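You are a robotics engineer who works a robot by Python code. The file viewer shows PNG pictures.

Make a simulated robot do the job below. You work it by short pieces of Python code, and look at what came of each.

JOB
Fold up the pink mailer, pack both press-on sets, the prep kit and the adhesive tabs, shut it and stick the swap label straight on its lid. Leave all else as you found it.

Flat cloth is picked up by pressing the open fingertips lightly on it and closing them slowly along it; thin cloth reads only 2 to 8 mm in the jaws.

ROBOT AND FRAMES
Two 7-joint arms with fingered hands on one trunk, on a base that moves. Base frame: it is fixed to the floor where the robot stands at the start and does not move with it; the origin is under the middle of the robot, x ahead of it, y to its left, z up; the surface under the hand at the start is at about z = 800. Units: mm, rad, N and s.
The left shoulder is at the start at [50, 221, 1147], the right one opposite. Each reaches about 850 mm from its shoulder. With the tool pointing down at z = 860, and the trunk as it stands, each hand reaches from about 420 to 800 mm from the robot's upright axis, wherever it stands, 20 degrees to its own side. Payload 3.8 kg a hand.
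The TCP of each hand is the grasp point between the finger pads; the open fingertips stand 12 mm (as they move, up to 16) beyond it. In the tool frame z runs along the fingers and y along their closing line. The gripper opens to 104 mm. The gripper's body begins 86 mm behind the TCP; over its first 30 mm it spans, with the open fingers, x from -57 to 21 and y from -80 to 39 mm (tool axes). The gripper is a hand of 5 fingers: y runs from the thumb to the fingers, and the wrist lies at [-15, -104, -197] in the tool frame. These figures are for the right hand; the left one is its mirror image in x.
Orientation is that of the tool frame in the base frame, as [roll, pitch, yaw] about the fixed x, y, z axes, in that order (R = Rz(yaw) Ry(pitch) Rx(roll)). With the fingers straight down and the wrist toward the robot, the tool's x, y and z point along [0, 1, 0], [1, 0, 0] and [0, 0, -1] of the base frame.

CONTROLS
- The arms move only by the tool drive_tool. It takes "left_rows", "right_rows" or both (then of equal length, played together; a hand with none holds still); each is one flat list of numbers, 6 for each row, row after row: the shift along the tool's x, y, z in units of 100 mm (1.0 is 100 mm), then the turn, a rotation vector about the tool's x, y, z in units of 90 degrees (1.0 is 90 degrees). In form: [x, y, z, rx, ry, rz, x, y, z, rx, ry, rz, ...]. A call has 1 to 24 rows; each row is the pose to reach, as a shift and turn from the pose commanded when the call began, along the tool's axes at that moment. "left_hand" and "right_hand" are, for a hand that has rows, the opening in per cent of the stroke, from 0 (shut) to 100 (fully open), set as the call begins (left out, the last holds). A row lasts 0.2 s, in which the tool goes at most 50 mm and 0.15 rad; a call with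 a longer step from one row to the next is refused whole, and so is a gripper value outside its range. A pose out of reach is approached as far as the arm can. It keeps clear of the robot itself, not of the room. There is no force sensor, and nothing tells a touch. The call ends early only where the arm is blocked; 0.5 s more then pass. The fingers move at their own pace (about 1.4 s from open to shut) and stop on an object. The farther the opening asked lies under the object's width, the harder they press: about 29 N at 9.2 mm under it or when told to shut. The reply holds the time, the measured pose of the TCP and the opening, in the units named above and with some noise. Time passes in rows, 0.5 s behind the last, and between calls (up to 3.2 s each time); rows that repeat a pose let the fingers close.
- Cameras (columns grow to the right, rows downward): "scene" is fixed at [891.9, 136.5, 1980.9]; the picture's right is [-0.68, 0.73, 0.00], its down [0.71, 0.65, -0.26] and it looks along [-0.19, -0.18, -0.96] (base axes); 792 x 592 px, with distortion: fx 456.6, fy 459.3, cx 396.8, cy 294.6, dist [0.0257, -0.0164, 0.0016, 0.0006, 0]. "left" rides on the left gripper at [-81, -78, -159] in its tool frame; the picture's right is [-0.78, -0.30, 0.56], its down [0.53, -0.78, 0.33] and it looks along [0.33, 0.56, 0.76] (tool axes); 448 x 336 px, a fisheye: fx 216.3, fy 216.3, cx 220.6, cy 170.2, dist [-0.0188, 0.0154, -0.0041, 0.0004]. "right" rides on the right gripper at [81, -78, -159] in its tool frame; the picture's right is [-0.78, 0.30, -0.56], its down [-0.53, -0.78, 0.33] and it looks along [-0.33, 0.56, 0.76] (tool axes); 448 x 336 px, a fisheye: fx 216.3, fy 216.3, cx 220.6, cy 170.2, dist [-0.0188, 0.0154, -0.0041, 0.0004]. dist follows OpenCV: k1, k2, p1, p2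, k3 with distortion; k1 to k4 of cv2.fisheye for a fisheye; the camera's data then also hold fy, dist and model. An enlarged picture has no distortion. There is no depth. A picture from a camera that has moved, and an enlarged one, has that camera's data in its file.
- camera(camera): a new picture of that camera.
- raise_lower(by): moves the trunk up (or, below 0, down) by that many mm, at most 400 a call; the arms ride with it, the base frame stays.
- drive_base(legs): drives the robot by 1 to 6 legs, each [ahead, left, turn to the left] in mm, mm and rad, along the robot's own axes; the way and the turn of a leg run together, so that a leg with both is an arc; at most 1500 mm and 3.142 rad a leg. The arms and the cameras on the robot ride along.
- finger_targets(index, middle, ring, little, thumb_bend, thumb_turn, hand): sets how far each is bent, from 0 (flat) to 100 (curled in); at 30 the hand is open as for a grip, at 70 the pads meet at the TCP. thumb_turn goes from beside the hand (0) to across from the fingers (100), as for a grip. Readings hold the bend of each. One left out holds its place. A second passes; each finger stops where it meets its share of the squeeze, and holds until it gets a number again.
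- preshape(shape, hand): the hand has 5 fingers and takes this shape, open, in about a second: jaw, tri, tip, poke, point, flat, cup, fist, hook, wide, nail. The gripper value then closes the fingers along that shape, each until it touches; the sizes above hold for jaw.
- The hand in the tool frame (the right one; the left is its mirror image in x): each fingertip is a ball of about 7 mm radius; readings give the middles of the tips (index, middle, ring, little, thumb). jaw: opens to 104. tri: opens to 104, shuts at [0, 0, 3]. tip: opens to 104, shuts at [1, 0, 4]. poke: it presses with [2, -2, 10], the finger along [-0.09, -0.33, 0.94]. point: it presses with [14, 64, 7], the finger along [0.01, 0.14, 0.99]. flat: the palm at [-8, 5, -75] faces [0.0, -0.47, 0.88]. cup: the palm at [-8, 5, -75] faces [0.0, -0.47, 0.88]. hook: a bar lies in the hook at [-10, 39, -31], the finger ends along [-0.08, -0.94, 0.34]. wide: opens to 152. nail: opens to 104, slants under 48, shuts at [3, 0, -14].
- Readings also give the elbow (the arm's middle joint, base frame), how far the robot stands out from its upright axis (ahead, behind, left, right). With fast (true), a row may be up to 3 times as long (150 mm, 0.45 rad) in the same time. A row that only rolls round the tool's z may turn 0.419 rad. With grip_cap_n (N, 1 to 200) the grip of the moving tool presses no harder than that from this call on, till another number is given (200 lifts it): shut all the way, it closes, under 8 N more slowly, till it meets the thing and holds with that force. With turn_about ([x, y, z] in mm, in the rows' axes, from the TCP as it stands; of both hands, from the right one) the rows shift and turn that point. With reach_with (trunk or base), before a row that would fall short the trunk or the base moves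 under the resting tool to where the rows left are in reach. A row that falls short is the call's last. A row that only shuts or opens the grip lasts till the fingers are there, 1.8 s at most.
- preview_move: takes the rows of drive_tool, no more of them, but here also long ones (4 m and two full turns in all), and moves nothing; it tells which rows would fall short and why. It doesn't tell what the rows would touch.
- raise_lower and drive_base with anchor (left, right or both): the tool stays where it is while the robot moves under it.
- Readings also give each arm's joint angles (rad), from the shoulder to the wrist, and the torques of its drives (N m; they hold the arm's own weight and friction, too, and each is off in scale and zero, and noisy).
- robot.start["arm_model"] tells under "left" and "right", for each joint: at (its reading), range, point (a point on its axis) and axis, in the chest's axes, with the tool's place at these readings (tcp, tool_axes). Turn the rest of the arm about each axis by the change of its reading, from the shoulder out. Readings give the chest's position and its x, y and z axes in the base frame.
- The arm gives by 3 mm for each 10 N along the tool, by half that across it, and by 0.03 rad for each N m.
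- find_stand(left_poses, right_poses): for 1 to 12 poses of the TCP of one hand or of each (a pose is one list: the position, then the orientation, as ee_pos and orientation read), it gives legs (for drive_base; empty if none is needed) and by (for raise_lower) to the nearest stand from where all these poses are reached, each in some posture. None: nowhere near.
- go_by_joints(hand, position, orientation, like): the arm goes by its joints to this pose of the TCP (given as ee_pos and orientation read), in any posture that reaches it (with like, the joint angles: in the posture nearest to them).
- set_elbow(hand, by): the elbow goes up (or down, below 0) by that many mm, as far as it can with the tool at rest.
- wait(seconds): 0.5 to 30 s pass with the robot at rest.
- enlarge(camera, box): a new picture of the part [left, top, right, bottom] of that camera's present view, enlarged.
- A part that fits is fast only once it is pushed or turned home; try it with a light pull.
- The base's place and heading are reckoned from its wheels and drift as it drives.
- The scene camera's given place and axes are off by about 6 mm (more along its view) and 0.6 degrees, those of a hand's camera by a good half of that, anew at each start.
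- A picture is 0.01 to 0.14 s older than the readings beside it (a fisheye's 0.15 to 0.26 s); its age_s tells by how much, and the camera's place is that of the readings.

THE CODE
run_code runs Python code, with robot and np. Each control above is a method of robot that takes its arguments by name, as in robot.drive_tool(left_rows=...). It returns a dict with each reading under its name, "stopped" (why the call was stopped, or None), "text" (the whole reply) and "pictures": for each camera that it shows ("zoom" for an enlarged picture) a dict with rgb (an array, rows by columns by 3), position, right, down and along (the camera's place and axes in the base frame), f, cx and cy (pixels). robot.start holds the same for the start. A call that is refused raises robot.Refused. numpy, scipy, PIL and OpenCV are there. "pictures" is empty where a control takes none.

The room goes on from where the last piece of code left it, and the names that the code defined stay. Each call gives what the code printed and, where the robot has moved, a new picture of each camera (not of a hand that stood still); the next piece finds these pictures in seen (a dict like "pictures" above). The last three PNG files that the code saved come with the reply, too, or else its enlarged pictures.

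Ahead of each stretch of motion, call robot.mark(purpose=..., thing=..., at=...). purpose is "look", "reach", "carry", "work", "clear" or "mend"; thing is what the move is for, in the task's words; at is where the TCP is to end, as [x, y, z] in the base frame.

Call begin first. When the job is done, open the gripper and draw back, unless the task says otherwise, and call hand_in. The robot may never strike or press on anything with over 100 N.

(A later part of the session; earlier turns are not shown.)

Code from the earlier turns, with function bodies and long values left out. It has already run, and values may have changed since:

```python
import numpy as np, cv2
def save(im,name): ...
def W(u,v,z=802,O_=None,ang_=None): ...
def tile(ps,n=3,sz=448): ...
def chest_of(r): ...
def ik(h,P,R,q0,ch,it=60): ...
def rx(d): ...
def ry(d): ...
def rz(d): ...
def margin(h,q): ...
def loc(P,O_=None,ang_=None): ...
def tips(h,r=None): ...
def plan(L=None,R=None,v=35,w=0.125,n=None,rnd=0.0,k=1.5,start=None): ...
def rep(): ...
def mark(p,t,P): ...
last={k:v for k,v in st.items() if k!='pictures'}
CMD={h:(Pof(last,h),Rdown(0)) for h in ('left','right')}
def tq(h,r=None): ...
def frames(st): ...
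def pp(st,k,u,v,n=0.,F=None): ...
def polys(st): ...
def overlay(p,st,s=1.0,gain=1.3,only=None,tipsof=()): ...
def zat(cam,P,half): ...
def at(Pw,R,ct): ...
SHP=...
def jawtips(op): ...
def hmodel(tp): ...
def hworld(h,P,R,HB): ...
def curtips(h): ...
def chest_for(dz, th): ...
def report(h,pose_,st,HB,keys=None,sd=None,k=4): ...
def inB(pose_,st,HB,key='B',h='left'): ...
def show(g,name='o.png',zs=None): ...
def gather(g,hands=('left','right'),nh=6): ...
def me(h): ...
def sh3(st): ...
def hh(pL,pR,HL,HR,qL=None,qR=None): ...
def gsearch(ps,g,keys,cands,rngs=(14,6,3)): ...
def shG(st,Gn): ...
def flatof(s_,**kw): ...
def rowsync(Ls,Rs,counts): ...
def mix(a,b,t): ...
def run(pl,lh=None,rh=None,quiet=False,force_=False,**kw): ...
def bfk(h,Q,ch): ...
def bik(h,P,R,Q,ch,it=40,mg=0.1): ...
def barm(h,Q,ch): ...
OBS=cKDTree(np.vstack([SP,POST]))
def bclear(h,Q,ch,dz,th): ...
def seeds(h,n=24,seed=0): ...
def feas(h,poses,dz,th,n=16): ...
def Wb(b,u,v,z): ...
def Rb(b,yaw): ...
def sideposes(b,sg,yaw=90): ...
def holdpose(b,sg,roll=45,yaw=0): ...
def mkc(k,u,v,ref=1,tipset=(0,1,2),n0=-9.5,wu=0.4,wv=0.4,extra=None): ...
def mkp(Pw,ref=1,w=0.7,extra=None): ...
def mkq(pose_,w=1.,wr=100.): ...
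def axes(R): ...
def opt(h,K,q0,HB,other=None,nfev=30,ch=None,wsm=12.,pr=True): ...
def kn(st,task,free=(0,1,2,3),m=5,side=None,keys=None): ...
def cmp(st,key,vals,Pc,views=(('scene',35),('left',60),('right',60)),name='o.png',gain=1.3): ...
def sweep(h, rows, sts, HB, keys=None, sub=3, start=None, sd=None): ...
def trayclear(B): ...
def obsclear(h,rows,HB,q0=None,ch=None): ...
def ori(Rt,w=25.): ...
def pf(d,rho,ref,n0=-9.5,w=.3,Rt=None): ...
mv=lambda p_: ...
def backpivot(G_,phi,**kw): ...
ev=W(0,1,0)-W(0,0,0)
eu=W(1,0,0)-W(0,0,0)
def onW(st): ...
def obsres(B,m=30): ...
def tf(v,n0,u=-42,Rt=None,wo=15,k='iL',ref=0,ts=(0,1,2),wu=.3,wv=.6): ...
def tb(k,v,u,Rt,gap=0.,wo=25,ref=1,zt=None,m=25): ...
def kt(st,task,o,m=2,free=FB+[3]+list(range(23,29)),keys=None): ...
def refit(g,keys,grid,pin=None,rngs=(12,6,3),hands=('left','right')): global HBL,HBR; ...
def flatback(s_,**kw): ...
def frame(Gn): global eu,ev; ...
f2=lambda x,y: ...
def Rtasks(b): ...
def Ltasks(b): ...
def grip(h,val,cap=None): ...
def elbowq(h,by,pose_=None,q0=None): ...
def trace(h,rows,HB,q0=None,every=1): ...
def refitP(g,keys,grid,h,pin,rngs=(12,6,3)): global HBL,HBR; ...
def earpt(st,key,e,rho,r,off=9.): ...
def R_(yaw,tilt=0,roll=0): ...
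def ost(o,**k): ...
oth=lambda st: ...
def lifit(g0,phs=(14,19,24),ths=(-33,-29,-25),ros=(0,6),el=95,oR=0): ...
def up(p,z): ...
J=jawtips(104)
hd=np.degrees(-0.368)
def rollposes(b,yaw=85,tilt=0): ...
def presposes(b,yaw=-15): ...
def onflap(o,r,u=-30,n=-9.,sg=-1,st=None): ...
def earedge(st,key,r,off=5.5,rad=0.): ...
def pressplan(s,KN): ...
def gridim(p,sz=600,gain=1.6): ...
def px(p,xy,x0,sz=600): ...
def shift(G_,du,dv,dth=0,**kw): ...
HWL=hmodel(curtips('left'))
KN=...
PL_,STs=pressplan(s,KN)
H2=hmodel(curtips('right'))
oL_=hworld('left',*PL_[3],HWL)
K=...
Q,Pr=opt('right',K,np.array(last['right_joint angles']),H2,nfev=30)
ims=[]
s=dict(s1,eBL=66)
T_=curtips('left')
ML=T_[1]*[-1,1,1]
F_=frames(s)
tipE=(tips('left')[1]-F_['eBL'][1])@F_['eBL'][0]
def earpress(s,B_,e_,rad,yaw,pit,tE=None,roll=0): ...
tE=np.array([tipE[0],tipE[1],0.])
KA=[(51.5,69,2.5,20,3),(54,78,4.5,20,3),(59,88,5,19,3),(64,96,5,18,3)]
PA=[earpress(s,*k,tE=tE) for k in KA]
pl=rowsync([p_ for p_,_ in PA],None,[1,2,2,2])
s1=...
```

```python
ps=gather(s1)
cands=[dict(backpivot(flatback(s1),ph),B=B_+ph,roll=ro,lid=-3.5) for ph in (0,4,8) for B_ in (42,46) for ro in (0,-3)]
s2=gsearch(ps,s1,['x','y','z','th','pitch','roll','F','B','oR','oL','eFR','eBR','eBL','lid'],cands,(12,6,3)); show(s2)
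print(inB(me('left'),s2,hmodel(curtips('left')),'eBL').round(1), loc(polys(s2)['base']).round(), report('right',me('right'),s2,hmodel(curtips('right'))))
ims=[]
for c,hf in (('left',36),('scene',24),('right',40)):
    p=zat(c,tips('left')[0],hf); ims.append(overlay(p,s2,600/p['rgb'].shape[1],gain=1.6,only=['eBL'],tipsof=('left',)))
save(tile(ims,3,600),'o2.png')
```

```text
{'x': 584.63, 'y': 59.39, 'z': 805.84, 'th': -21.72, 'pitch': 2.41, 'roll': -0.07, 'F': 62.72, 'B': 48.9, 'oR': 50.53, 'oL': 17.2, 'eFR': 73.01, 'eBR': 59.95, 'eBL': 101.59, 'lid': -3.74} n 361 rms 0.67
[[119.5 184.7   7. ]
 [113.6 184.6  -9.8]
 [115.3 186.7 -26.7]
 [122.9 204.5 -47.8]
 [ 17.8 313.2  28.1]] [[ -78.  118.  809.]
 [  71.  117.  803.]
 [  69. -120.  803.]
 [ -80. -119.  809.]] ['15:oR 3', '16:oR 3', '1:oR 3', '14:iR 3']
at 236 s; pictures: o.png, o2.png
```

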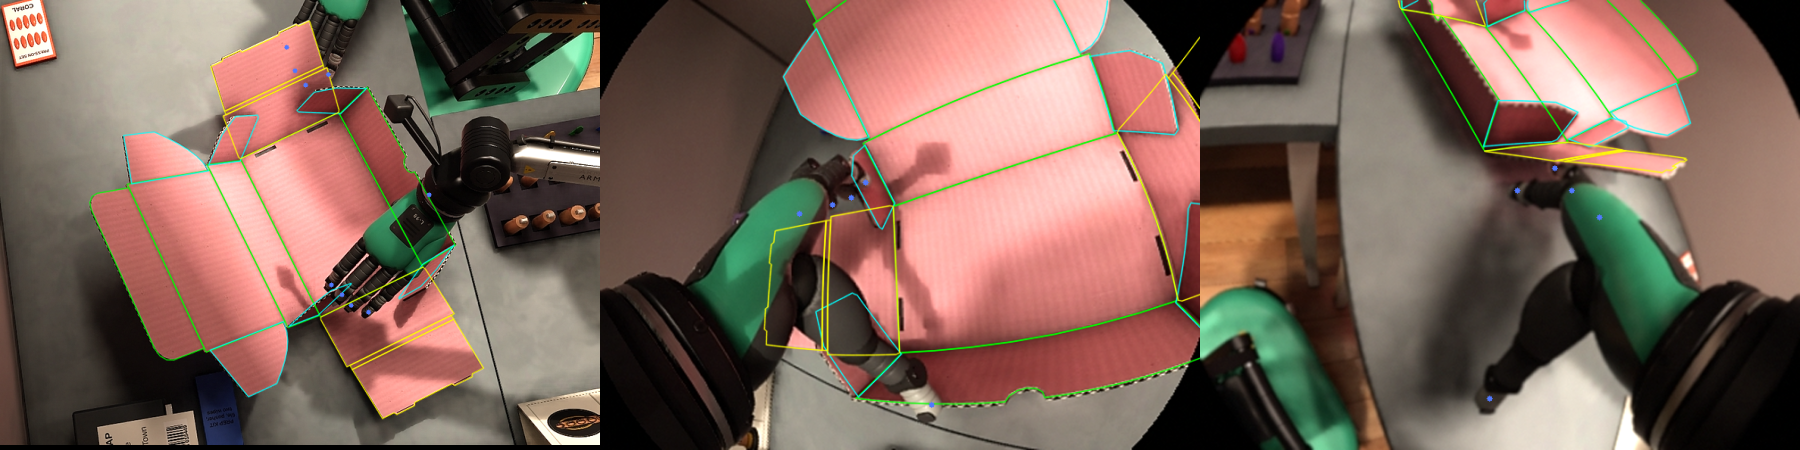

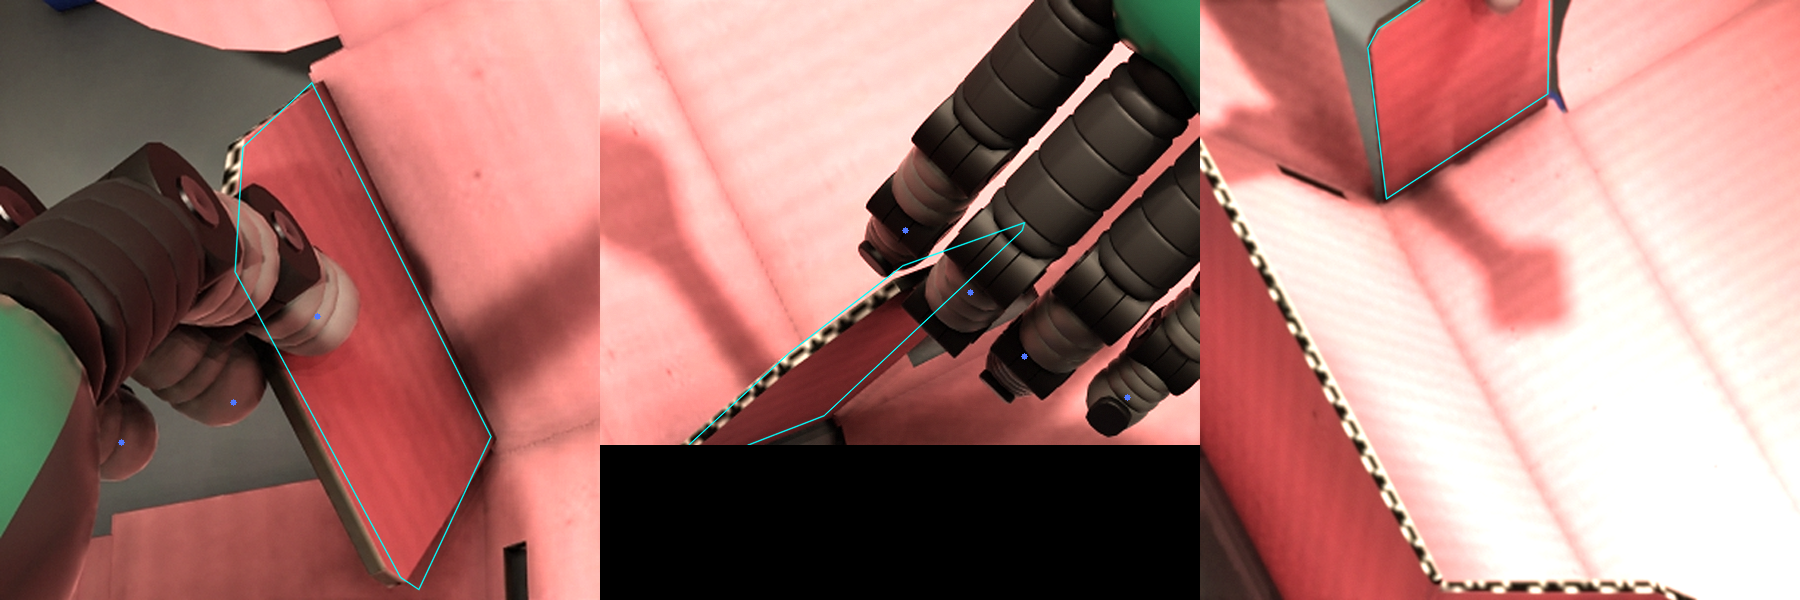

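```python
G=flatback(s2,B=45,eBL=60,oR=43,oL=17); G.pop('roll',None); frame(G); print({k:round(v,1) for k,v in G.items()})
def earpinch(st,rho=44,r=50,lean=0,mis=0.,key='eBL'):
    # tool y along the ear's inner normal (mis: share of the way back to the plain sideways axis); lean: hand's top toward the robot
    F_=frames(st); Re,te=F_[key]; P_=te+Re@np.array([74.5+rho,115+r,0.]); y=Re[:,2]*(1-mis)-mis*F_['base'][0][:,1]; y/=np.linalg.norm(y)
    z=np.array([0,0,-1.]); z=z-(z@y)*y; z/=np.linalg.norm(z); R=np.array([np.cross(y,z),y,z]).T@ry(lean)
    return (P_-R@np.array([0,0,3.5]),R)
HSL=hmodel(SHP['shut']); H60=hmodel(jawtips(60))
for B_,e_,lean,mis in [(45,60,0,0),(45,60,0,.5),(45,60,15,.5),(45,60,-15,.5),(45,60,0,1),(55,90,10,0),(70,105,20,0),(91,108,30,0),(91,108,20,0),(91,100,30,0),(91,120,30,0),(91,108,40,0)]:
    st=dict(G,B=B_,eBL=e_); p_=earpinch(st,lean=lean,mis=mis); c,Q=feas('left',[p_],30,hd,n=24); q,e=ik('left',*p_,Q[0],chest_of(last))
    print(B_,e_,lean,mis,axes(p_[1]),c.round(),Q[0].round(2),report('left',p_,st,HSL,keys=['B','lid','dL','eFL','F','base'],k=2))
```

```text
{'x': 584.6, 'y': 59.4, 'z': 803.0, 'th': -21.7, 'F': 62.7, 'eFL': 66.7, 'eFR': 73.0, 'B': 45, 'eBL': 60, 'oL': 17, 'rL': 3, 'eBR': 59.9, 'lid': -3.7, 'oR': 43, 'rR': 3.6, 'dL': 0.7}
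45 60 0 0 ('y', [-0.35, -0.87, 0.35], 'z', [-0.13, -0.33, -0.94]) [-196.] [ 1.54  0.65 -2.01  0.35  2.75 -1.8  -2.29] ['3:dL 22', '2:B 24']
45 60 0 0.5 ('y', [-0.18, -0.97, 0.18], 'z', [-0.03, -0.18, -0.98]) [-158.] [ 1.54  0.66 -1.93  0.35  2.64 -1.65 -2.15] ['3:dL 19', '2:B 22']
45 60 15 0.5 ('y', [-0.18, -0.97, 0.18], 'z', [0.22, -0.22, -0.95]) [-127.] [ 1.51  0.7  -1.91  0.35  2.76 -1.56 -2.33] ['2:B 28', '3:dL 30']
45 60 -15 0.5 ('y', [-0.18, -0.97, 0.18], 'z', [-0.29, -0.13, -0.95]) [-193.] [ 1.59  0.6  -2.13  0.35  2.72 -1.74 -2.02] ['3:dL 9', '28:dL 13']
45 60 0 1 ('y', [-0.0, -1.0, 0.0], 'z', [0.0, 0.0, -1.0]) [-126.] [ 1.56  0.63 -1.88  0.35  2.5  -1.52 -1.97] ['3:dL 16', '2:B 22']
55 90 10 0 ('y', [-0.0, -1.0, 0.0], 'z', [0.17, -0.0, -0.98]) [99.] [ 1.31  0.85 -1.18  0.78  2.   -1.42 -1.83] ['3:lid 23', '2:B 24']
70 105 20 0 ('y', [0.24, -0.97, -0.09], 'z', [0.31, 0.16, -0.94]) [99.] [ 1.28  1.16 -1.36  1.38  1.92 -0.91 -1.46] ['3:lid 15', '2:B 19']
91 108 30 0 ('y', [0.31, -0.95, 0.01], 'z', [0.48, 0.15, -0.87]) [92.] [ 0.44  1.12 -0.42  1.6   1.62 -0.83 -1.44] ['3:lid 8', '28:lid 11']
91 108 20 0 ('y', [0.31, -0.95, 0.01], 'z', [0.33, 0.1, -0.94]) [99.] [ 1.25  1.24 -1.42  1.46  2.06 -0.77 -1.49] ['3:B 2', '28:lid 4']
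91 100 30 0 ('y', [0.17, -0.98, 0.0], 'z', [0.49, 0.08, -0.87]) [89.] [ 0.53  1.14 -0.5   1.5   1.79 -0.91 -1.68] ['3:lid 10', '28:lid 13']
91 120 30 0 ('y', [0.5, -0.87, 0.01], 'z', [0.44, 0.24, -0.87]) [99.] [ 1.41  1.33 -1.69  1.71  1.59 -0.39 -0.94] ['3:lid 4', '28:lid 6']
91 108 40 0 ('y', [0.31, -0.95, 0.01], 'z', [0.61, 0.19, -0.77]) [75.] [ 0.21  1.11 -0.25  1.7   1.53 -0.66 -1.51] ['3:lid 14', '2:B 18']
at 236 s; pictures: none, as the robot has not moved
```

```python
def pinchL(st,rho,r,yaw,lean,tilt=0,key='eBL'):
    R=Rb(st,yaw)@rx(tilt)@ry(lean); P_=pp(st,key,74.5+rho,115+r,0); return (P_-R@np.array([0,0,3.5]),R)
q0=np.array(last['left_joint angles']); ch=chest_of(last)
def follow(h,poses,q0,n=6,start=None):
    q=np.array(q0); prev_=start or CMD[h]; out=[]
    for p_ in poses:
        em=0
        for t in np.arange(1,n+1)/n:
            q,e=ik(h,*mix(prev_,p_,t),q,ch); em=max(em,e*300)
        prev_=p_; B,rr,pt=barm(h,q[None],ch); out.append((round(em,1),round(margin(h,q),2),round(float((OBS.query(B[0])[0]-rr).min())),q.copy()))
    return out
for rho,r,yaw,lean,tilt in [(30,52,-80,20,0),(30,52,-80,30,0),(30,52,-70,20,0),(35,52,-90,30,0),(35,52,-80,30,-10),(35,52,-80,20,-10),(35,52,-70,15,-10),(40,52,-75,25,-10)]:
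    P1=pinchL(dict(G,eBL=75),rho,r,yaw,lean,tilt); P2=pinchL(dict(G,B=68,eBL=100),rho,r,-76,lean+8,0); P3=pinchL(dict(G,B=91,eBL=106),rho,r,-74,lean+16,0)
    o=follow('left',[up(P1,50),P1,P2,P3],q0); print(rho,r,yaw,lean,tilt,[x[:3] for x in o],o[1][3].round(2),o[3][3].round(2),report('left',P3,dict(G,B=91,eBL=106,F=90),HSL,keys=['B','lid','dL','eFL','F','base'],k=2))
```

```text
30 52 -80 20 0 [(np.float64(0.0), np.float64(0.82), 173), (np.float64(0.0), np.float64(0.89), 152), (np.float64(0.0), np.float64(0.93), 163), (np.float64(0.0), np.float64(0.89), 163)] [ 1.07  1.04 -0.99  1.12  1.94 -1.12 -1.71] [ 0.77  1.31 -1.    1.63  1.93 -0.5  -1.65] ['31:eFL 6', '32:eFL 11']
30 52 -80 30 0 [(np.float64(0.0), np.float64(0.87), 165), (np.float64(0.0), np.float64(0.83), 144), (np.float64(0.0), np.float64(0.86), 161), (np.float64(0.0), np.float64(0.81), 164)] [ 0.99  1.16 -1.01  1.29  2.03 -0.88 -1.81] [ 0.71  1.37 -1.04  1.7   2.05 -0.26 -1.86] ['31:eFL 3', '30:eFL 4']
30 52 -70 20 0 [(np.float64(0.0), np.float64(0.97), 181), (np.float64(0.0), np.float64(0.98), 160), (np.float64(0.0), np.float64(0.93), 163), (np.float64(0.0), np.float64(0.89), 163)] [ 1.04  1.1  -1.01  1.25  1.88 -0.96 -1.48] [ 0.77  1.31 -1.    1.63  1.93 -0.5  -1.65] ['31:eFL 6', '32:eFL 11']
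35 52 -90 30 0 [(np.float64(0.0), np.float64(0.82), 156), (np.float64(0.0), np.float64(0.8), 136), (np.float64(0.0), np.float64(0.88), 163), (np.float64(0.0), np.float64(0.8), 166)] [ 1.03  1.07 -0.98  1.13  2.06 -1.09 -2.02] [ 0.71  1.38 -1.03  1.71  2.03 -0.27 -1.84] ['31:eFL 4', '30:eFL 6']
35 52 -80 30 -10 [(np.float64(0.0), np.float64(0.64), 133), (np.float64(0.0), np.float64(0.61), 112), (np.float64(0.0), np.float64(0.87), 163), (np.float64(0.0), np.float64(0.8), 166)] [ 0.93  1.12 -0.94  1.17  2.25 -0.94 -1.97] [ 0.73  1.38 -1.06  1.71  2.04 -0.26 -1.84] ['31:eFL 4', '30:eFL 6']
35 52 -80 20 -10 [(np.float64(0.0), np.float64(0.75), 138), (np.float64(0.0), np.float64(0.73), 119), (np.float64(0.0), np.float64(0.93), 165), (np.float64(0.0), np.float64(0.88), 165)] [ 1.04  1.   -0.93  0.97  2.13 -1.18 -1.85] [ 0.79  1.32 -1.02  1.63  1.93 -0.5  -1.64] ['31:eFL 8', '32:eFL 11']
35 52 -70 15 -10 [(np.float64(0.0), np.float64(0.8), 146), (np.float64(0.0), np.float64(0.78), 126), (np.float64(0.0), np.float64(0.94), 167), (np.float64(0.0), np.float64(0.93), 164)] [ 1.02  1.03 -0.94  1.05  2.09 -1.09 -1.63] [ 0.83  1.29 -1.01  1.58  1.92 -0.62 -1.58] ['3:B 10', '31:eFL 11']
40 52 -75 25 -10 [(np.float64(0.0), np.float64(0.72), 142), (np.float64(0.0), np.float64(0.69), 122), (np.float64(0.0), np.float64(0.91), 166), (np.float64(0.0), np.float64(0.82), 168)] [ 0.96  1.1  -0.94  1.16  2.17 -0.96 -1.8 ] [ 0.77  1.36 -1.04  1.69  1.96 -0.39 -1.7 ] ['31:eFL 8', '32:eFL 11']
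at 236 s; pictures: none, as the robot has not moved
```

```python
ks=['B','lid','dL','eFL','F','base','oL']
for rho,r in ((38,54),(44,54)):
  for e_ in (100,110):
    for lean in (15,22,28):
        st=dict(G,B=91,eBL=e_,oL=5); P3=pinchL(st,rho,r,e_-180,lean)
        print(rho,r,e_,lean,report('left',P3,st,HSL,keys=['B','lid','dL'],k=2),report('left',P3,st,HSL,keys=['eFL','F'],k=2),report('left',P3,dict(st,F=90),HSL,keys=['eFL','F'],k=1),inB(P3,st,HSL,'eBL')[:,:2].round().tolist())
```

```text
38 54 100 15 ['3:B 6', '28:B 7'] ['31:eFL 27', '32:eFL 29'] ['33:eFL 15'] [[111.0, 175.0], [115.0, 158.0], [122.0, 144.0], [138.0, 132.0], [113.0, 169.0]]
38 54 100 22 ['3:B 9', '28:lid 11'] ['31:eFL 21', '30:eFL 23'] ['32:eFL 12'] [[110.0, 174.0], [116.0, 159.0], [125.0, 145.0], [142.0, 135.0], [113.0, 169.0]]
38 54 100 28 ['3:B 12', '28:lid 15'] ['31:eFL 16', '30:eFL 18'] ['32:eFL 9'] [[109.0, 174.0], [117.0, 159.0], [128.0, 147.0], [145.0, 139.0], [113.0, 169.0]]
38 54 110 15 ['3:B 3', '28:B 4'] ['31:eFL 33', '32:eFL 34'] ['32:eFL 22'] [[111.0, 175.0], [115.0, 158.0], [122.0, 144.0], [138.0, 132.0], [113.0, 169.0]]
38 54 110 22 ['3:B 6', '28:lid 8'] ['31:eFL 29', '32:eFL 31'] ['32:eFL 20'] [[110.0, 174.0], [116.0, 159.0], [125.0, 145.0], [142.0, 135.0], [113.0, 169.0]]
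38 54 110 28 ['3:B 9', '28:lid 12'] ['31:eFL 26', '32:eFL 29'] ['31:eFL 18'] [[109.0, 174.0], [117.0, 159.0], [128.0, 147.0], [145.0, 139.0], [113.0, 169.0]]
44 54 100 15 ['3:B 6', '28:lid 7'] ['31:eFL 30', '32:eFL 31'] ['33:eFL 17'] [[117.0, 175.0], [121.0, 158.0], [128.0, 144.0], [144.0, 132.0], [119.0, 169.0]]
44 54 100 22 ['3:B 9', '28:lid 12'] ['31:eFL 23', '32:eFL 27'] ['33:eFL 15'] [[116.0, 174.0], [122.0, 159.0], [131.0, 145.0], [148.0, 135.0], [119.0, 169.0]]
44 54 100 28 ['3:lid 13', '28:lid 16'] ['31:eFL 18', '30:eFL 22'] ['32:eFL 13'] [[115.0, 174.0], [123.0, 159.0], [134.0, 147.0], [151.0, 139.0], [119.0, 169.0]]
44 54 110 15 ['3:B 3', '28:lid 4'] ['31:eFL 35', '32:eFL 36'] ['33:eFL 24'] [[117.0, 175.0], [121.0, 158.0], [128.0, 144.0], [144.0, 132.0], [119.0, 169.0]]
44 54 110 22 ['3:B 6', '28:lid 8'] ['31:eFL 31', '32:eFL 33'] ['32:eFL 23'] [[116.0, 174.0], [122.0, 159.0], [131.0, 145.0], [148.0, 135.0], [119.0, 169.0]]
44 54 110 28 ['3:lid 10', '28:lid 12'] ['31:eFL 28', '32:eFL 31'] ['32:eFL 21'] [[115.0, 174.0], [123.0, 159.0], [134.0, 147.0], [151.0, 139.0], [119.0, 169.0]]
at 236 s; pictures: none, as the robot has not moved
```

```python
RHO,RR=40,53
def pinchE(st,lean,rho=None,r=None,mis=0.):
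    return earpinch(st,rho or RHO,r or RR,lean,mis)
Pin=pinchE(dict(G,eBL=98),10); print(axes(Pin[1]),loc(Pin[0]).round())
H76=hmodel(np.array(SHP['wide'])*0.3+0.7*jawtips(104))
L0=CMD['left']; m1=(L0[0]+np.array([0,0,22.])-10*eu,L0[1]); m2=(W(35,112,925),mix(L0,Pin,0.75)[1]); m3=(Pin[0]-Pin[1][:,2]*32+4*ev,Pin[1]); Pin0=(Pin[0]+4*ev,Pin[1])
pl=plan(L=[m1,m2,m3,Pin0+(16,)],R=[up(CMD['right'],-4)],v=30,w=0.135,rnd=0.6)
print(len(pl['left']),sweep('left',pl['left'],[dict(G,eBL=60),dict(G,eBL=80)],H76)); print(sweep('left',pl['left'][:8],dict(G,eBL=60),HWL)); trace('left',pl['left'],H76,every=3); print([hh(p_,CMD['right'],H76,H2)[0] for p_ in pl['left'][::4]])
```

```text
('y', [0.1, -0.99, -0.1], 'z', [0.16, 0.11, -0.98]) [ 65. 107. 872.]
18 ['2:eBL 8', '2:eBL 17', '2:eBL 20', '2:eBL 18', '2:eBL 18', '2:eBL 21', '2:eBL 28', '4:eFL 28', '4:eFL 30', '4:eFL 34', '4:eFL 43', '4:eFL 54', '4:eBL 59', '4:eBL 46', '4:eBL 33', '4:eBL 23', '34:eBL 16', '34:eBL 14']
['4:F 19', '4:F 29', '2:eBL 35', '2:eBL 38', '2:eBL 44', '4:eFL 42', '4:eFL 38', '4:eFL 38']
['236(6)', '239(6)', '233(29)', '217(29)', '211(16)', '212(16)'] [ 1.22  0.85 -1.01  0.91  1.76 -1.37 -1.63] [ 373.  311. 1097.]
['d 194 L49 R5', 'd 228 L49 R5', 'd 242 L52 R49', 'd 235 L0 R1', 'd 224 L10 R1']
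at 236 s; pictures: none, as the robot has not moved
```

```python
mark('mend','pink mailer: pinch the back left ear instead',Pin0[0])
run(pl,lh=72)
s=refit(dict(G,eBL=62),['x','y','th','pitch','z','F','B','oR','oL','eFR','eBR','eBL','lid'],{'eBL':[58,70],'B':[43,47]}); show(s); HL=hmodel(curtips('left')); print(inB(me('left'),s,HL,'eBL').round(),report('left',me('left'),s,HL))
```

```text
L loc [ 66.8 110.4 869.5] dev [ 1.7 -0.9 -2.3] drot [ 0.3  0.4 -0.2] open 109.7 q [ 1.21  0.83 -0.98  0.89  1.73 -1.39 -1.63] elb [ 376.  308. 1097.]
R loc [-138.3 -220.   816.3] dev [-0.5 -0.4  0.9] drot [-0.1 -0.2 -0.2] open 137.9 q [ 1.59  0.5  -2.02  2.08 -2.61  0.9  -1.74] elb [ 168. -425. 1141.]
  sign clr 69 chest [2.4, -1.0, 1182.3] t 240.5 stopped None
{'x': 584.32, 'y': 58.84, 'th': -21.59, 'pitch': 0.16, 'z': 801.23, 'F': 61.9, 'B': 47.97, 'oR': 49.68, 'oL': 16.3, 'eFR': 73.03, 'eBR': 57.68, 'eBL': 58.03, 'lid': -4.41} n 305 rms 0.67
[[114. 120.  80.]
 [127. 110.  72.]
 [143. 103.  69.]
 [166. 110.  70.]
 [121. 196. -17.]] ['34:eBL 5', '33:eBL 9', '4:eBL 10', '2:B 18']
at 241 s; pictures: scene, right, left, o.png
```

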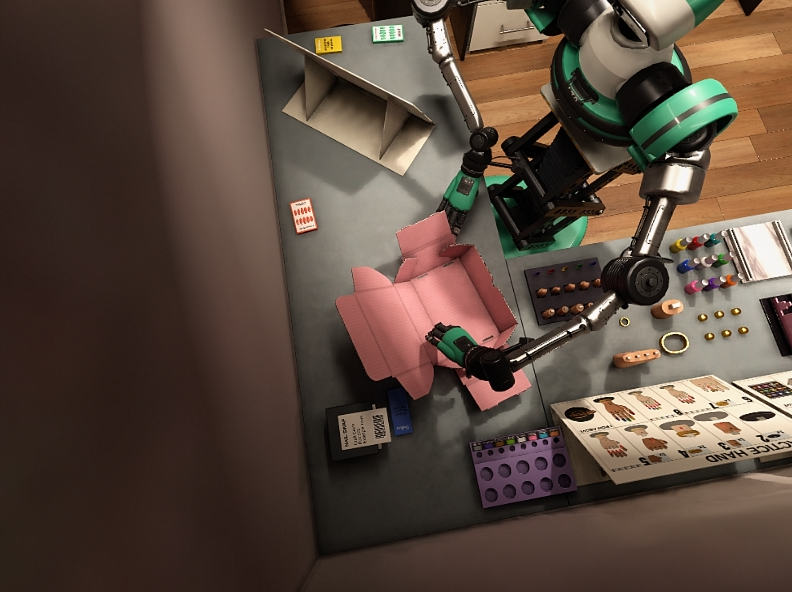

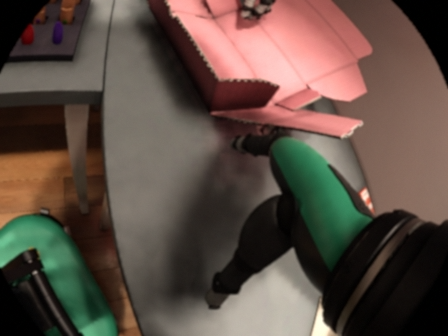

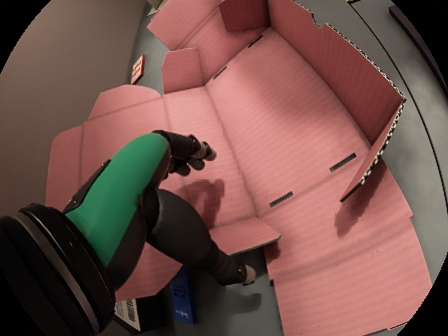

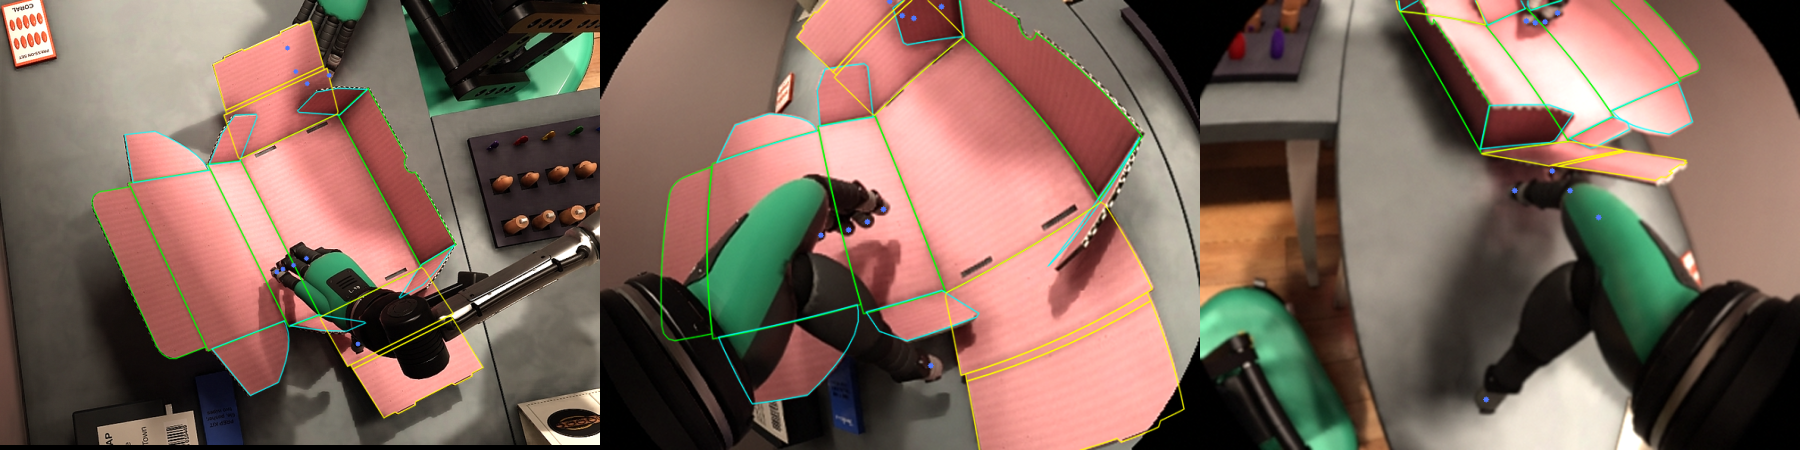

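```python
s=dict(s,z=803.); s.pop('pitch'); 
mark('reach','pink mailer: back wall, by its left ear',CMD['left'][0])
grip('left',0,14)
s=refit(dict(s,eBL=95),['x','y','th','F','B','oR','oL','eFR','eBR','eBL','lid'],{'eBL':[85,97],'y':[s['y']-10,s['y']]}); frame(s); show(s); HL=hmodel(curtips('left')); print(inB(me('left'),s,HL,'eBL').round(1),report('left',me('left'),s,HL)); rep()
```

```text
left opening 3.7 None
{'x': 586.73, 'y': 56.97, 'th': -16.94, 'F': 67.29, 'B': 40.46, 'oR': 47.61, 'oL': 17.2, 'eFR': 70.46, 'eBR': 53.04, 'eBL': 98.7, 'lid': 33.38} n 170 rms 0.97
[[109.6 168.1   2.5]
 [123.3 159.    4.3]
 [140.4 153.1   4. ]
 [159.6 164.4  60.4]
 [115.4 165.1  -9.9]] ['0:eBL -6', '2:eBL -5', '1:eBL -5', '10:eBL -3']
L loc [ 73.1 106.  869.6] dev [ 1.7 -1.1 -2.2] drot [ 0.3  0.4 -0.2] open 3.7 q [ 1.21  0.83 -0.98  0.89  1.73 -1.39 -1.63] elb [ 376.  308. 1097.]
R loc [-158.9 -206.1  816.2] dev [-0.5 -0.5  0.8] drot [-0.1 -0.2 -0.1] open 137.9 q [ 1.59  0.5  -2.02  2.08 -2.61  0.9  -1.74] elb [ 168. -425. 1141.]
  sign clr 68 chest [2.6, -1.0, 1182.3] t 245.2 stopped None
at 245 s; pictures: scene, left, o.png
```

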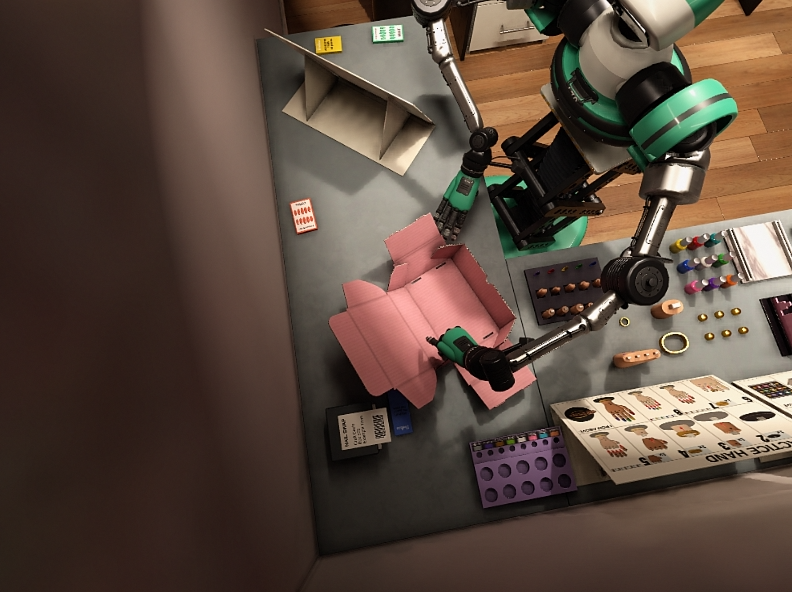

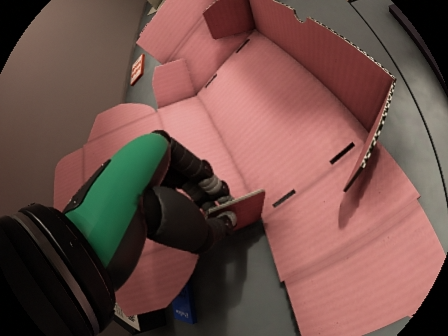

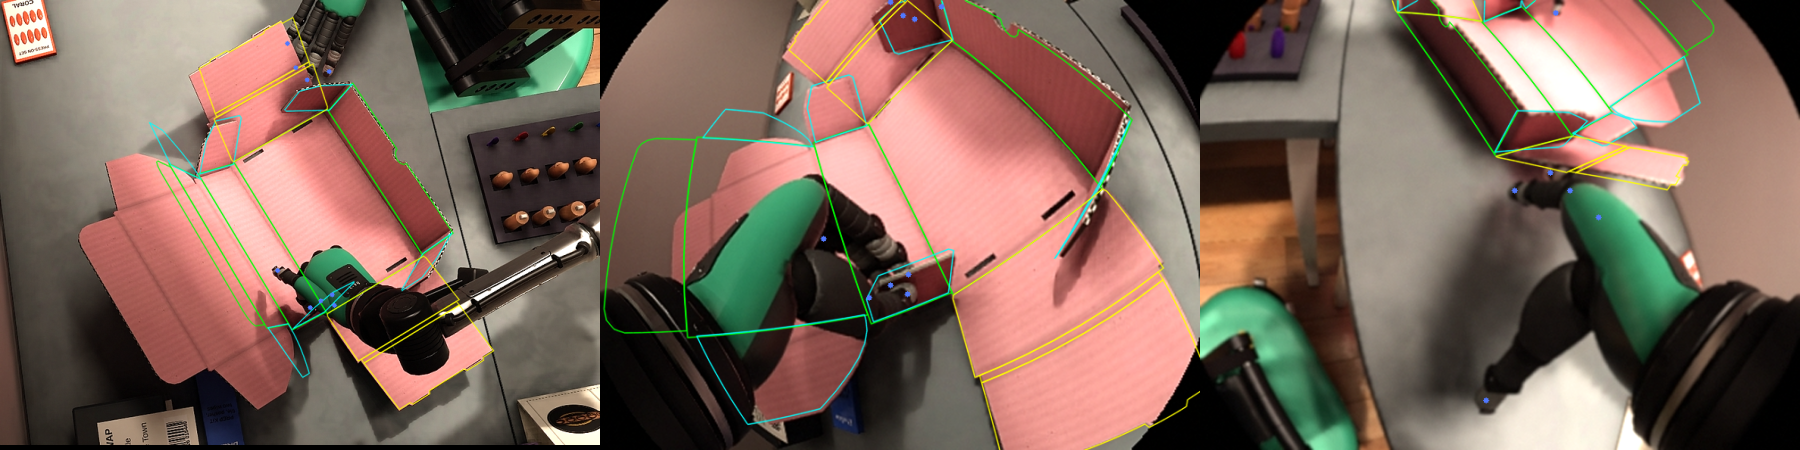

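```python
s['lid']=-4; ps=gather(s); print(curtips('left'))
cands=[dict(backpivot(dict(s,th=th_,F=62),ph),B=B_+ph,roll=0,lid=-4) for ph in (0,4,8) for B_ in (36,42) for th_ in (-17,-15)]
s2=gsearch(ps,s,['x','y','z','th','pitch','roll','F','B','oR','oL','eFR','eBR','eBL'],cands,(12,6,3)); show(s2)
print(inB(me('left'),s2,HL,'eBL').round(1), loc(polys(s2)['base']).round(), report('right',me('right'),s2,hmodel(curtips('right'))))
```

```text
[[  6.3   1.9   3. ]
 [-10.3   2.3   3.9]
 [-27.9   0.6   0.2]
 [-43.3  56.5 -17.7]
 [  0.8 -11.    2.3]]
{'x': 591.85, 'y': 55.23, 'z': 806.0, 'th': -15.57, 'pitch': 2.79, 'roll': -0.01, 'F': 62.86, 'B': 45.3, 'oR': 48.51, 'oL': 16.91, 'eFR': 72.92, 'eBR': 55.33, 'eBL': 94.79} n 342 rms 0.85
[[109.8 169.    7.4]
 [123.2 159.3   9. ]
 [140.1 152.9   8.7]
 [158.3 160.6  66.1]
 [115.8 166.4  -5. ]] [[ -72.  117.  810.]
 [  77.  120.  802.]
 [  83. -117.  802.]
 [ -66. -120.  810.]] ['1:oR 2', '16:oR 3', '15:oR 8', '22:oR 15']
at 245 s; pictures: o.png
```

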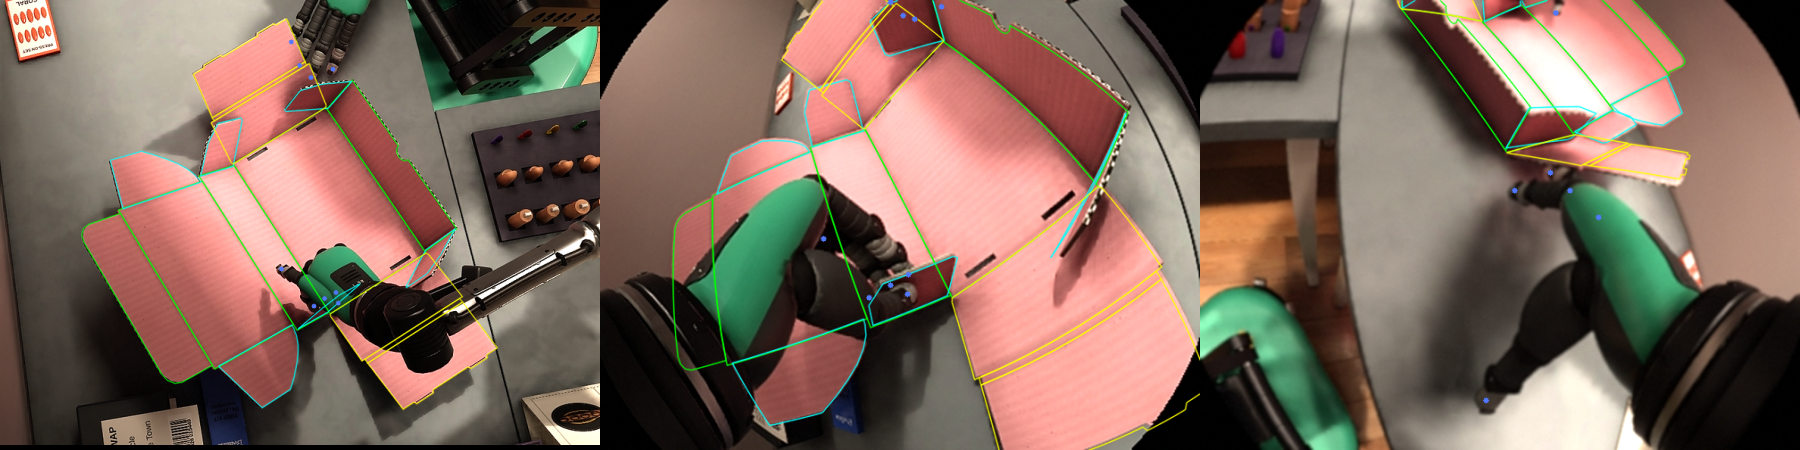

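```python
G=flatback(s2,B=43); G.pop('roll',None); frame(G); ch=chest_of(last)
def rollposes2(b):
    P=[at(Wb(b,-25,-131,868),Rb(b,55),[-11.5,105,-19]),at(Wb(b,0,-135,932),Rb(b,45),J[1]),at(Wb(b,5,-75,912),Rb(b,35),J[1]),at(Wb(b,10,-60,885),Rb(b,22)@rx(-5),jawtips(85)[1]),at(Wb(b,8,-62,862),Rb(b,22),jawtips(85)[1]),
       at(Wb(b,5,-64,858),Rb(b,55),J[1]),at(Wb(b,0,-75,838),Rb(b,85),jawtips(80)[1]),(Wb(b,-10,-115,828),Rb(b,85))]
    return P
qh=elbowq('right',70)[0]
for b in (G,dict(x=585,y=60,th=-22),dict(x=575,y=65,th=-28)):
    P=rollposes2(b); print([round(b[k]) for k in ('x','y','th')],feas('right',P,30,hd)[0].round(),[(float(x[0]),float(x[1]),x[2]) for x in follow('right',P,qh)])
```

```text
[592, 55, -16] [41. 99. 99. 99. 99. 65. 66. 59.] [(0.0, 0.01, 49), (0.0, 0.18, 122), (0.0, 0.07, 187), (0.0, 0.0, 197), (0.0, 0.01, 181), (0.0, 0.13, 81), (407.4, 0.0, 48), (386.0, 0.0, 54)]
[585, 60, -22] [64. 99. 99. 99. 99. 99. 80. 69.] [(0.0, 0.16, 69), (0.0, 0.04, 139), (0.0, 0.06, 208), (0.0, 0.0, 198), (0.0, 0.01, 179), (0.0, 0.15, 130), (359.4, 0.0, 43), (362.4, 0.0, 43)]
[575, 65, -28] [74. 99. 99. 99. 99. 87. 95. 83.] [(0.0, 0.26, 90), (0.0, 0.33, 151), (0.0, 0.27, 173), (0.0, 0.08, 160), (0.1, 0.08, 145), (0.0, 0.26, 124), (188.8, 0.0, 30), (186.6, 0.0, 25)]
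at 245 s; pictures: none, as the robot has not moved
```

```python
np.set_printoptions(linewidth=200)
def allpost(h,p_,dz=30,th=hd,n=60):
    c_=chest_for(dz,th); S=seeds(h,n); Q,e=bik(h,np.repeat(p_[0][None],n,0),np.repeat(p_[1][None],n,0),S,c_,it=60); Q=Q[e<1.5]
    if not len(Q): return []
    cl=bclear(h,Q,c_,dz,th); el=bfk(h,Q,c_)[2][:,3]; o=np.argsort(el[:,2]); out=[]
    for i in o:
        if cl[i]>15 and all(np.linalg.norm(Q[i]-x[0])>0.45 for x in out): out.append((Q[i],cl[i],el[i]))
    return out
for b in (G,dict(x=575,y=65,th=-28)):
  for yaw in (60,75,85):
    print('box',round(b['th']),'yaw',yaw)
    for q,c,el in allpost('right',(Wb(b,-10,-115,828),Rb(b,yaw))): print('   ',q.round(2),round(c),el.round())
```

```text
box -16 yaw 60
    [ 0.75 -0.3  -0.46  1.13 -2.73  1.28  2.54] 30 [ 167. -195.  973.]
    [ 0.89 -0.11 -0.77  1.13 -2.44  1.17  2.73] 35 [ 180. -250.  987.]
    [ 0.94 -0.06 -0.87  1.13  0.79 -1.13 -0.36] 41 [ 185. -264.  995.]
    [ 1.08  0.03 -1.12  1.13 -2.15  1.01  2.89] 18 [ 197. -293. 1022.]
    [ 1.68  0.01 -2.07  1.13  1.9  -0.48 -0.15] 23 [ 240. -306. 1162.]
    [ 1.87 -0.14 -2.43  1.13 -0.5   0.3   2.61] 71 [ 248. -267. 1210.]
box -16 yaw 75
    [ 0.86 -0.3  -0.44  0.97 -2.56  1.33  2.26] 50 [ 188. -203.  994.]
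    [ 0.96 -0.16 -0.73  0.97 -2.27  1.23  2.38] 52 [ 195. -242. 1005.]
    [ 1.11 -0.04 -1.06  0.97 -1.95  1.08  2.48] 20 [ 208. -278. 1032.]
    [ 1.67 -0.05 -2.12  0.97 -0.74  0.59  2.33] 25 [ 244. -289. 1160.]
    [ 1.77 -0.12 -2.33  0.97 -0.37  0.53  2.15] 49 [ 249. -272. 1183.]
box -16 yaw 85
    [ 0.96 -0.3  -0.46  0.81 -2.42  1.36  2.08] 70 [ 204. -209. 1016.]
    [ 1.07 -0.16 -0.82  0.81 -2.06  1.24  2.18] 43 [ 212. -245. 1030.]
    [ 1.22 -0.07 -1.2   0.81 -1.67  1.08  2.23] 16 [ 223. -273. 1059.]
    [ 1.67 -0.12 -2.2   0.81 -0.46  0.73  1.98] 34 [ 248. -268. 1157.]
    [ 1.76 -0.21 -2.46  0.81 -0.05  0.7   1.82] 59 [ 252. -249. 1177.]
box -28 yaw 60
    [ 0.95  0.08 -1.12  1.41  0.67 -1.1   0.18] 35 [ 172. -300.  992.]
    [ 1.03  0.11 -1.21  1.41 -2.41  1.05 -2.9 ] 29 [ 180. -311. 1007.]
    [ 1.51  0.14 -1.8   1.41 -2.06  0.71 -2.56] 16 [ 223. -337. 1119.]
    [ 1.75  0.05 -2.1   1.41 -1.89  0.5  -2.4 ] 43 [ 237. -315. 1181.]
    [ 1.88 -0.05 -2.27  1.41  1.35 -0.36  0.83] 71 [ 242. -292. 1214.]
    [ 2.01 -0.18 -2.47  1.41 -1.66  0.19 -2.21] 90 [ 243. -254. 1247.]
box -28 yaw 75
    [ 0.81 -0.05 -0.84  1.32 -2.44  1.21  2.81] 16 [ 160. -260.  968.]
    [ 0.87  0.   -0.94  1.32  0.78 -1.17 -0.28] 24 [ 167. -277.  978.]
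    [ 1.76  0.04 -2.14  1.32  1.77 -0.4   0.04] 40 [ 238. -313. 1183.]
    [ 1.95 -0.13 -2.42  1.32 -0.67  0.21  2.79] 86 [ 244. -270. 1231.]
box -28 yaw 85
    [ 0.67 -0.3  -0.47  1.24 -2.67  1.4   2.37] 16 [ 151. -188.  958.]
    [ 0.82 -0.1  -0.77  1.24 -2.37  1.27  2.55] 21 [ 166. -248.  971.]
    [ 1.08  0.08 -1.18  1.24 -2.01  1.04  2.73] 16 [ 191. -307. 1020.]
    [ 1.84 -0.05 -2.29  1.24 -0.66  0.37  2.49] 57 [ 244. -291. 1203.]
    [ 1.92 -0.14 -2.44  1.24 -0.21  0.32  2.19] 81 [ 246. -268. 1224.]
at 245 s; pictures: none, as the robot has not moved
```

```python
HL=hmodel(curtips('left')); H2=hmodel(curtips('right'))
F_=frames(s2); cE=((CMD['left'][0]+CMD['left'][1]@[0,0,3.5])-F_['eBL'][1])@F_['eBL'][0]; print('cmd pinch in ear',cE.round(1))
def rotG(G_,dth,pv=(70,112),du=0,dv=0,**kw):
    c=Wb(G_,pv[0],pv[1],0)[:2]; Rz=rz(dth)[:2,:2]; xy=c+Rz@(np.array([G_['x'],G_['y']])-c)+du*eu[:2]+dv*ev[:2]
    return dict(G_,x=xy[0],y=xy[1],th=G_['th']+dth,**kw)
def holdE(st,lean,rad,down=0.):
    p_=earpinch(st,cE[0]-74.5,cE[1]-115,lean); c=pp(st,'base',74.5,0); e1=frames(st)['base'][0][:,1]; d=p_[0]-c; d=d-(d@e1)*e1
    return (p_[0]-rad*d/np.linalg.norm(d)-np.array([0,0,down]),p_[1])
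SEQ=[(0,45,96,12,4,42),(0,52,98,18,5,44),(-3,60,100,24,5,56),(-6,69,103,26,5,68),(-9,79,106,27,5,79),(-11,88,108,28,4,87)]
STs=[rotG(G,d,B=B_,eBL=e_,oR=o,eFR=max(73,o),eBR=max(55,o+2),lid=-4*np.cos(np.radians(B_))) for d,B_,e_,_,_,o in SEQ]
PLs=[holdE(st,k[3],k[4]) for st,k in zip(STs,SEQ)]
for st,p_ in zip(STs,PLs): print(loc(p_[0]).round(),report('left',p_,st,HL,keys=['B','lid','dL','eFL','F','base'],k=2))
print(loc(CMD['left'][0]).round(),[(float(x[0]),float(x[1])) for x in follow('left',PLs,last['left_joint angles'])])
oth=[hworld('left',*p_,HL) for p_ in PLs]
K=[kt(STs[0],tb('oR',-182,-56,Rb(STs[0],38),gap=4),oth[0],m=3),kt(STs[1],tb('oR',-180,-34,Rb(STs[1],48),gap=2),oth[1],m=3)]
for i,yw in ((2,52),(3,55),(4,58),(5,60)): K.append(kt(STs[i],tb('oR',-182,-30,Rb(STs[i],yw)),oth[i]))
Q,Pr=opt('right',K,np.array(last['right_joint angles']),H2,nfev=30); print(Q.round(2)); trace('right',Pr,H2); print(loc(tips('right')[1]).round(),STs[-1]['x'],STs[-1]['y'])
```

```text
cmd pinch in ear [115.2 167.8   4.6]
[ 66. 109. 868.] ['2:B 28', '3:lid 29']
[ 59. 107. 866.] ['3:lid 25', '2:B 26']
[ 50. 106. 863.] ['3:lid 21', '2:B 25']
[ 41. 106. 858.] ['3:lid 12', '28:lid 18']
[ 33. 106. 852.] ['3:lid 2', '28:lid 7']
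[ 25. 107. 846.] ['3:lid -5', '28:lid -1']
[ 69. 106. 872.] [(0.1, 0.72), (0.0, 0.88), (0.0, 1.02), (0.0, 1.06), (0.0, 1.02), (0.0, 0.95)]
cost 11
[-140.0, -237.0, 817.0] y [0.74, 0.67, -0.01] z [-0.03, 0.01, -1.0] tip1 [-54.0, -175.0, 835.0] th [-182.0, -301.0, 828.0] ['14:iR 0', '15:iR 1', '16:oR 4'] zmin 814 m 0.28
[-121.0, -238.0, 817.0] y [0.72, 0.7, 0.0] z [0.02, -0.01, -1.0] tip1 [-37.0, -172.0, 836.0] th [-161.0, -303.0, 827.0] ['13:iR -2', '14:iR -0', '12:iR 0'] zmin 815 m 0.27
[-123.0, -224.0, 830.0] y [0.68, 0.73, 0.02] z [0.03, -0.0, -1.0] tip1 [-44.0, -155.0, 851.0] th [-160.0, -292.0, 839.0] ['1:oR -1', '16:oR 0', '7:iR 0'] zmin 829 m 0.28
[-134.0, -209.0, 838.0] y [0.66, 0.75, 0.02] z [0.02, 0.01, -1.0] tip1 [-57.0, -138.0, 859.0] th [-169.0, -278.0, 847.0] ['1:oR -1', '16:oR 2', '15:iR 6'] zmin 837 m 0.29
[-145.0, -193.0, 844.0] y [0.65, 0.76, 0.01] z [0.01, 0.01, -1.0] tip1 [-68.0, -120.0, 864.0] th [-178.0, -262.0, 852.0] ['1:oR -1', '16:oR 4', '15:sR 10'] zmin 842 m 0.31
[-151.0, -179.0, 847.0] y [0.65, 0.76, 0.01] z [-0.0, 0.01, -1.0] tip1 [-74.0, -106.0, 866.0] th [-184.0, -249.0, 856.0] ['1:oR -1', '16:oR 5', '15:sR 13'] zmin 845 m 0.33
[[ 1.88  0.47 -2.28  1.99 -2.43  0.53 -1.87]
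 [ 1.89  0.44 -2.29  1.94 -2.43  0.5  -1.92]
 [ 1.91  0.42 -2.29  1.95 -2.41  0.48 -1.94]
 [ 1.93  0.39 -2.27  1.97 -2.38  0.48 -1.95]
 [ 1.94  0.36 -2.25  1.98 -2.35  0.49 -1.95]
 [ 1.94  0.33 -2.23  1.98 -2.32  0.51 -1.94]]
['42(13)', '33(13)', '40(13)', '50(13)', '58(12)', '62(12)'] [ 1.79  0.42 -2.09  1.98 -2.28  0.62 -2.13] [ 185. -410. 1194.]
[ -73. -158.  837.] 576.5491137426787 75.49539090501447
at 245 s; pictures: none, as the robot has not moved
```

```python
def holdE(st,lean,rad,down=0.):
    p_=earpinch(st,cE[0]-74.5,cE[1]-115,lean); p_=(p_[0]+p_[1][:,1]*cE[2],p_[1]); c=pp(st,'base',74.5,0); e1=frames(st)['base'][0][:,1]; d=p_[0]-c; d=d-(d@e1)*e1
    return (p_[0]-rad*d/np.linalg.norm(d)-np.array([0,0,down]),p_[1])
SEQ=[(0,45,95,12,4,42),(0,52,96,18,5,44),(-3,60,97,24,5,56),(-6,69,98,28,5,68),(-9,79,98,30,5,79),(-11,88,98,31,4,87)]
STs=[rotG(G,d,B=B_,eBL=e_,oR=o,eFR=max(73,o),eBR=max(55,o+2),lid=-4*np.cos(np.radians(B_))) for d,B_,e_,_,_,o in SEQ]
PLs=[holdE(st,k[3],k[4]) for st,k in zip(STs,SEQ)]
print(loc(PLs[0][0]).round(1),report('left',PLs[-1],dict(STs[-1],B=91),HL,keys=['B','lid','dL'],k=2),report('left',PLs[-1],STs[-1],HL,keys=['eFL','F'],k=2))
pl=rowsync(PLs[:4],Pr[:4],[3,2,3,3])
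mark('work','pink mailer: back wall and right side wall',PLs[-1][0])
run(pl)
s1=refit(STs[3],['x','y','th','F','B','oR','oL','eFR','eBR','eBL','lid'],{'B':[55,62,69],'th':[STs[3]['th']-3,STs[3]['th']+3]}); show(s1); print(inB(me('left'),s1,hmodel(curtips('left')),'eBL').round(1),inB(me('right'),s1,hmodel(curtips('right')),'oR','right').round(1)[:3])
```

```text
[ 66.2 105.6 868.2] ['3:lid 3', '28:lid 7'] ['31:eFL 20', '30:eFL 20']
L loc [ 39.8 105.5 862.4] dev [-1.2 -0.2  4.1] drot [ 0.3 -0.4 -0.2] open 2.7 q [ 0.89  1.18 -0.9   1.42  1.89 -0.93 -1.7 ] elb [ 310.  395. 1092.]
R loc [-134.2 -208.9  839. ] dev [0.2 0.3 1.1] drot [-0.3 -0.3 -0.4] open 137.9 q [ 1.78  0.49 -2.11  1.97 -2.32  0.6  -2.15] elb [ 171. -422. 1189.]
  sign clr 49 chest [1.2, -0.6, 1182.2] t 248.7 stopped None
{'x': 584.98, 'y': 60.61, 'th': -19.06, 'F': 61.93, 'B': 64.83, 'oR': 73.71, 'oL': 11.87, 'eFR': 83.33, 'eBR': 156.8, 'eBL': 99.78, 'lid': -9.33} n 157 rms 0.80
[[107.3 172.6   2.3]
 [121.9 162.3   1.1]
 [137.  155.2   1.2]
 [154.9 158.1  42.7]
 [112.4 168.9 -10.3]] [[ -72.9 -169.8  -23.5]
 [ -36.2 -187.7    0.1]
 [ -27.2 -190.   -24.8]]
at 249 s; pictures: scene, right, left, o.png
```

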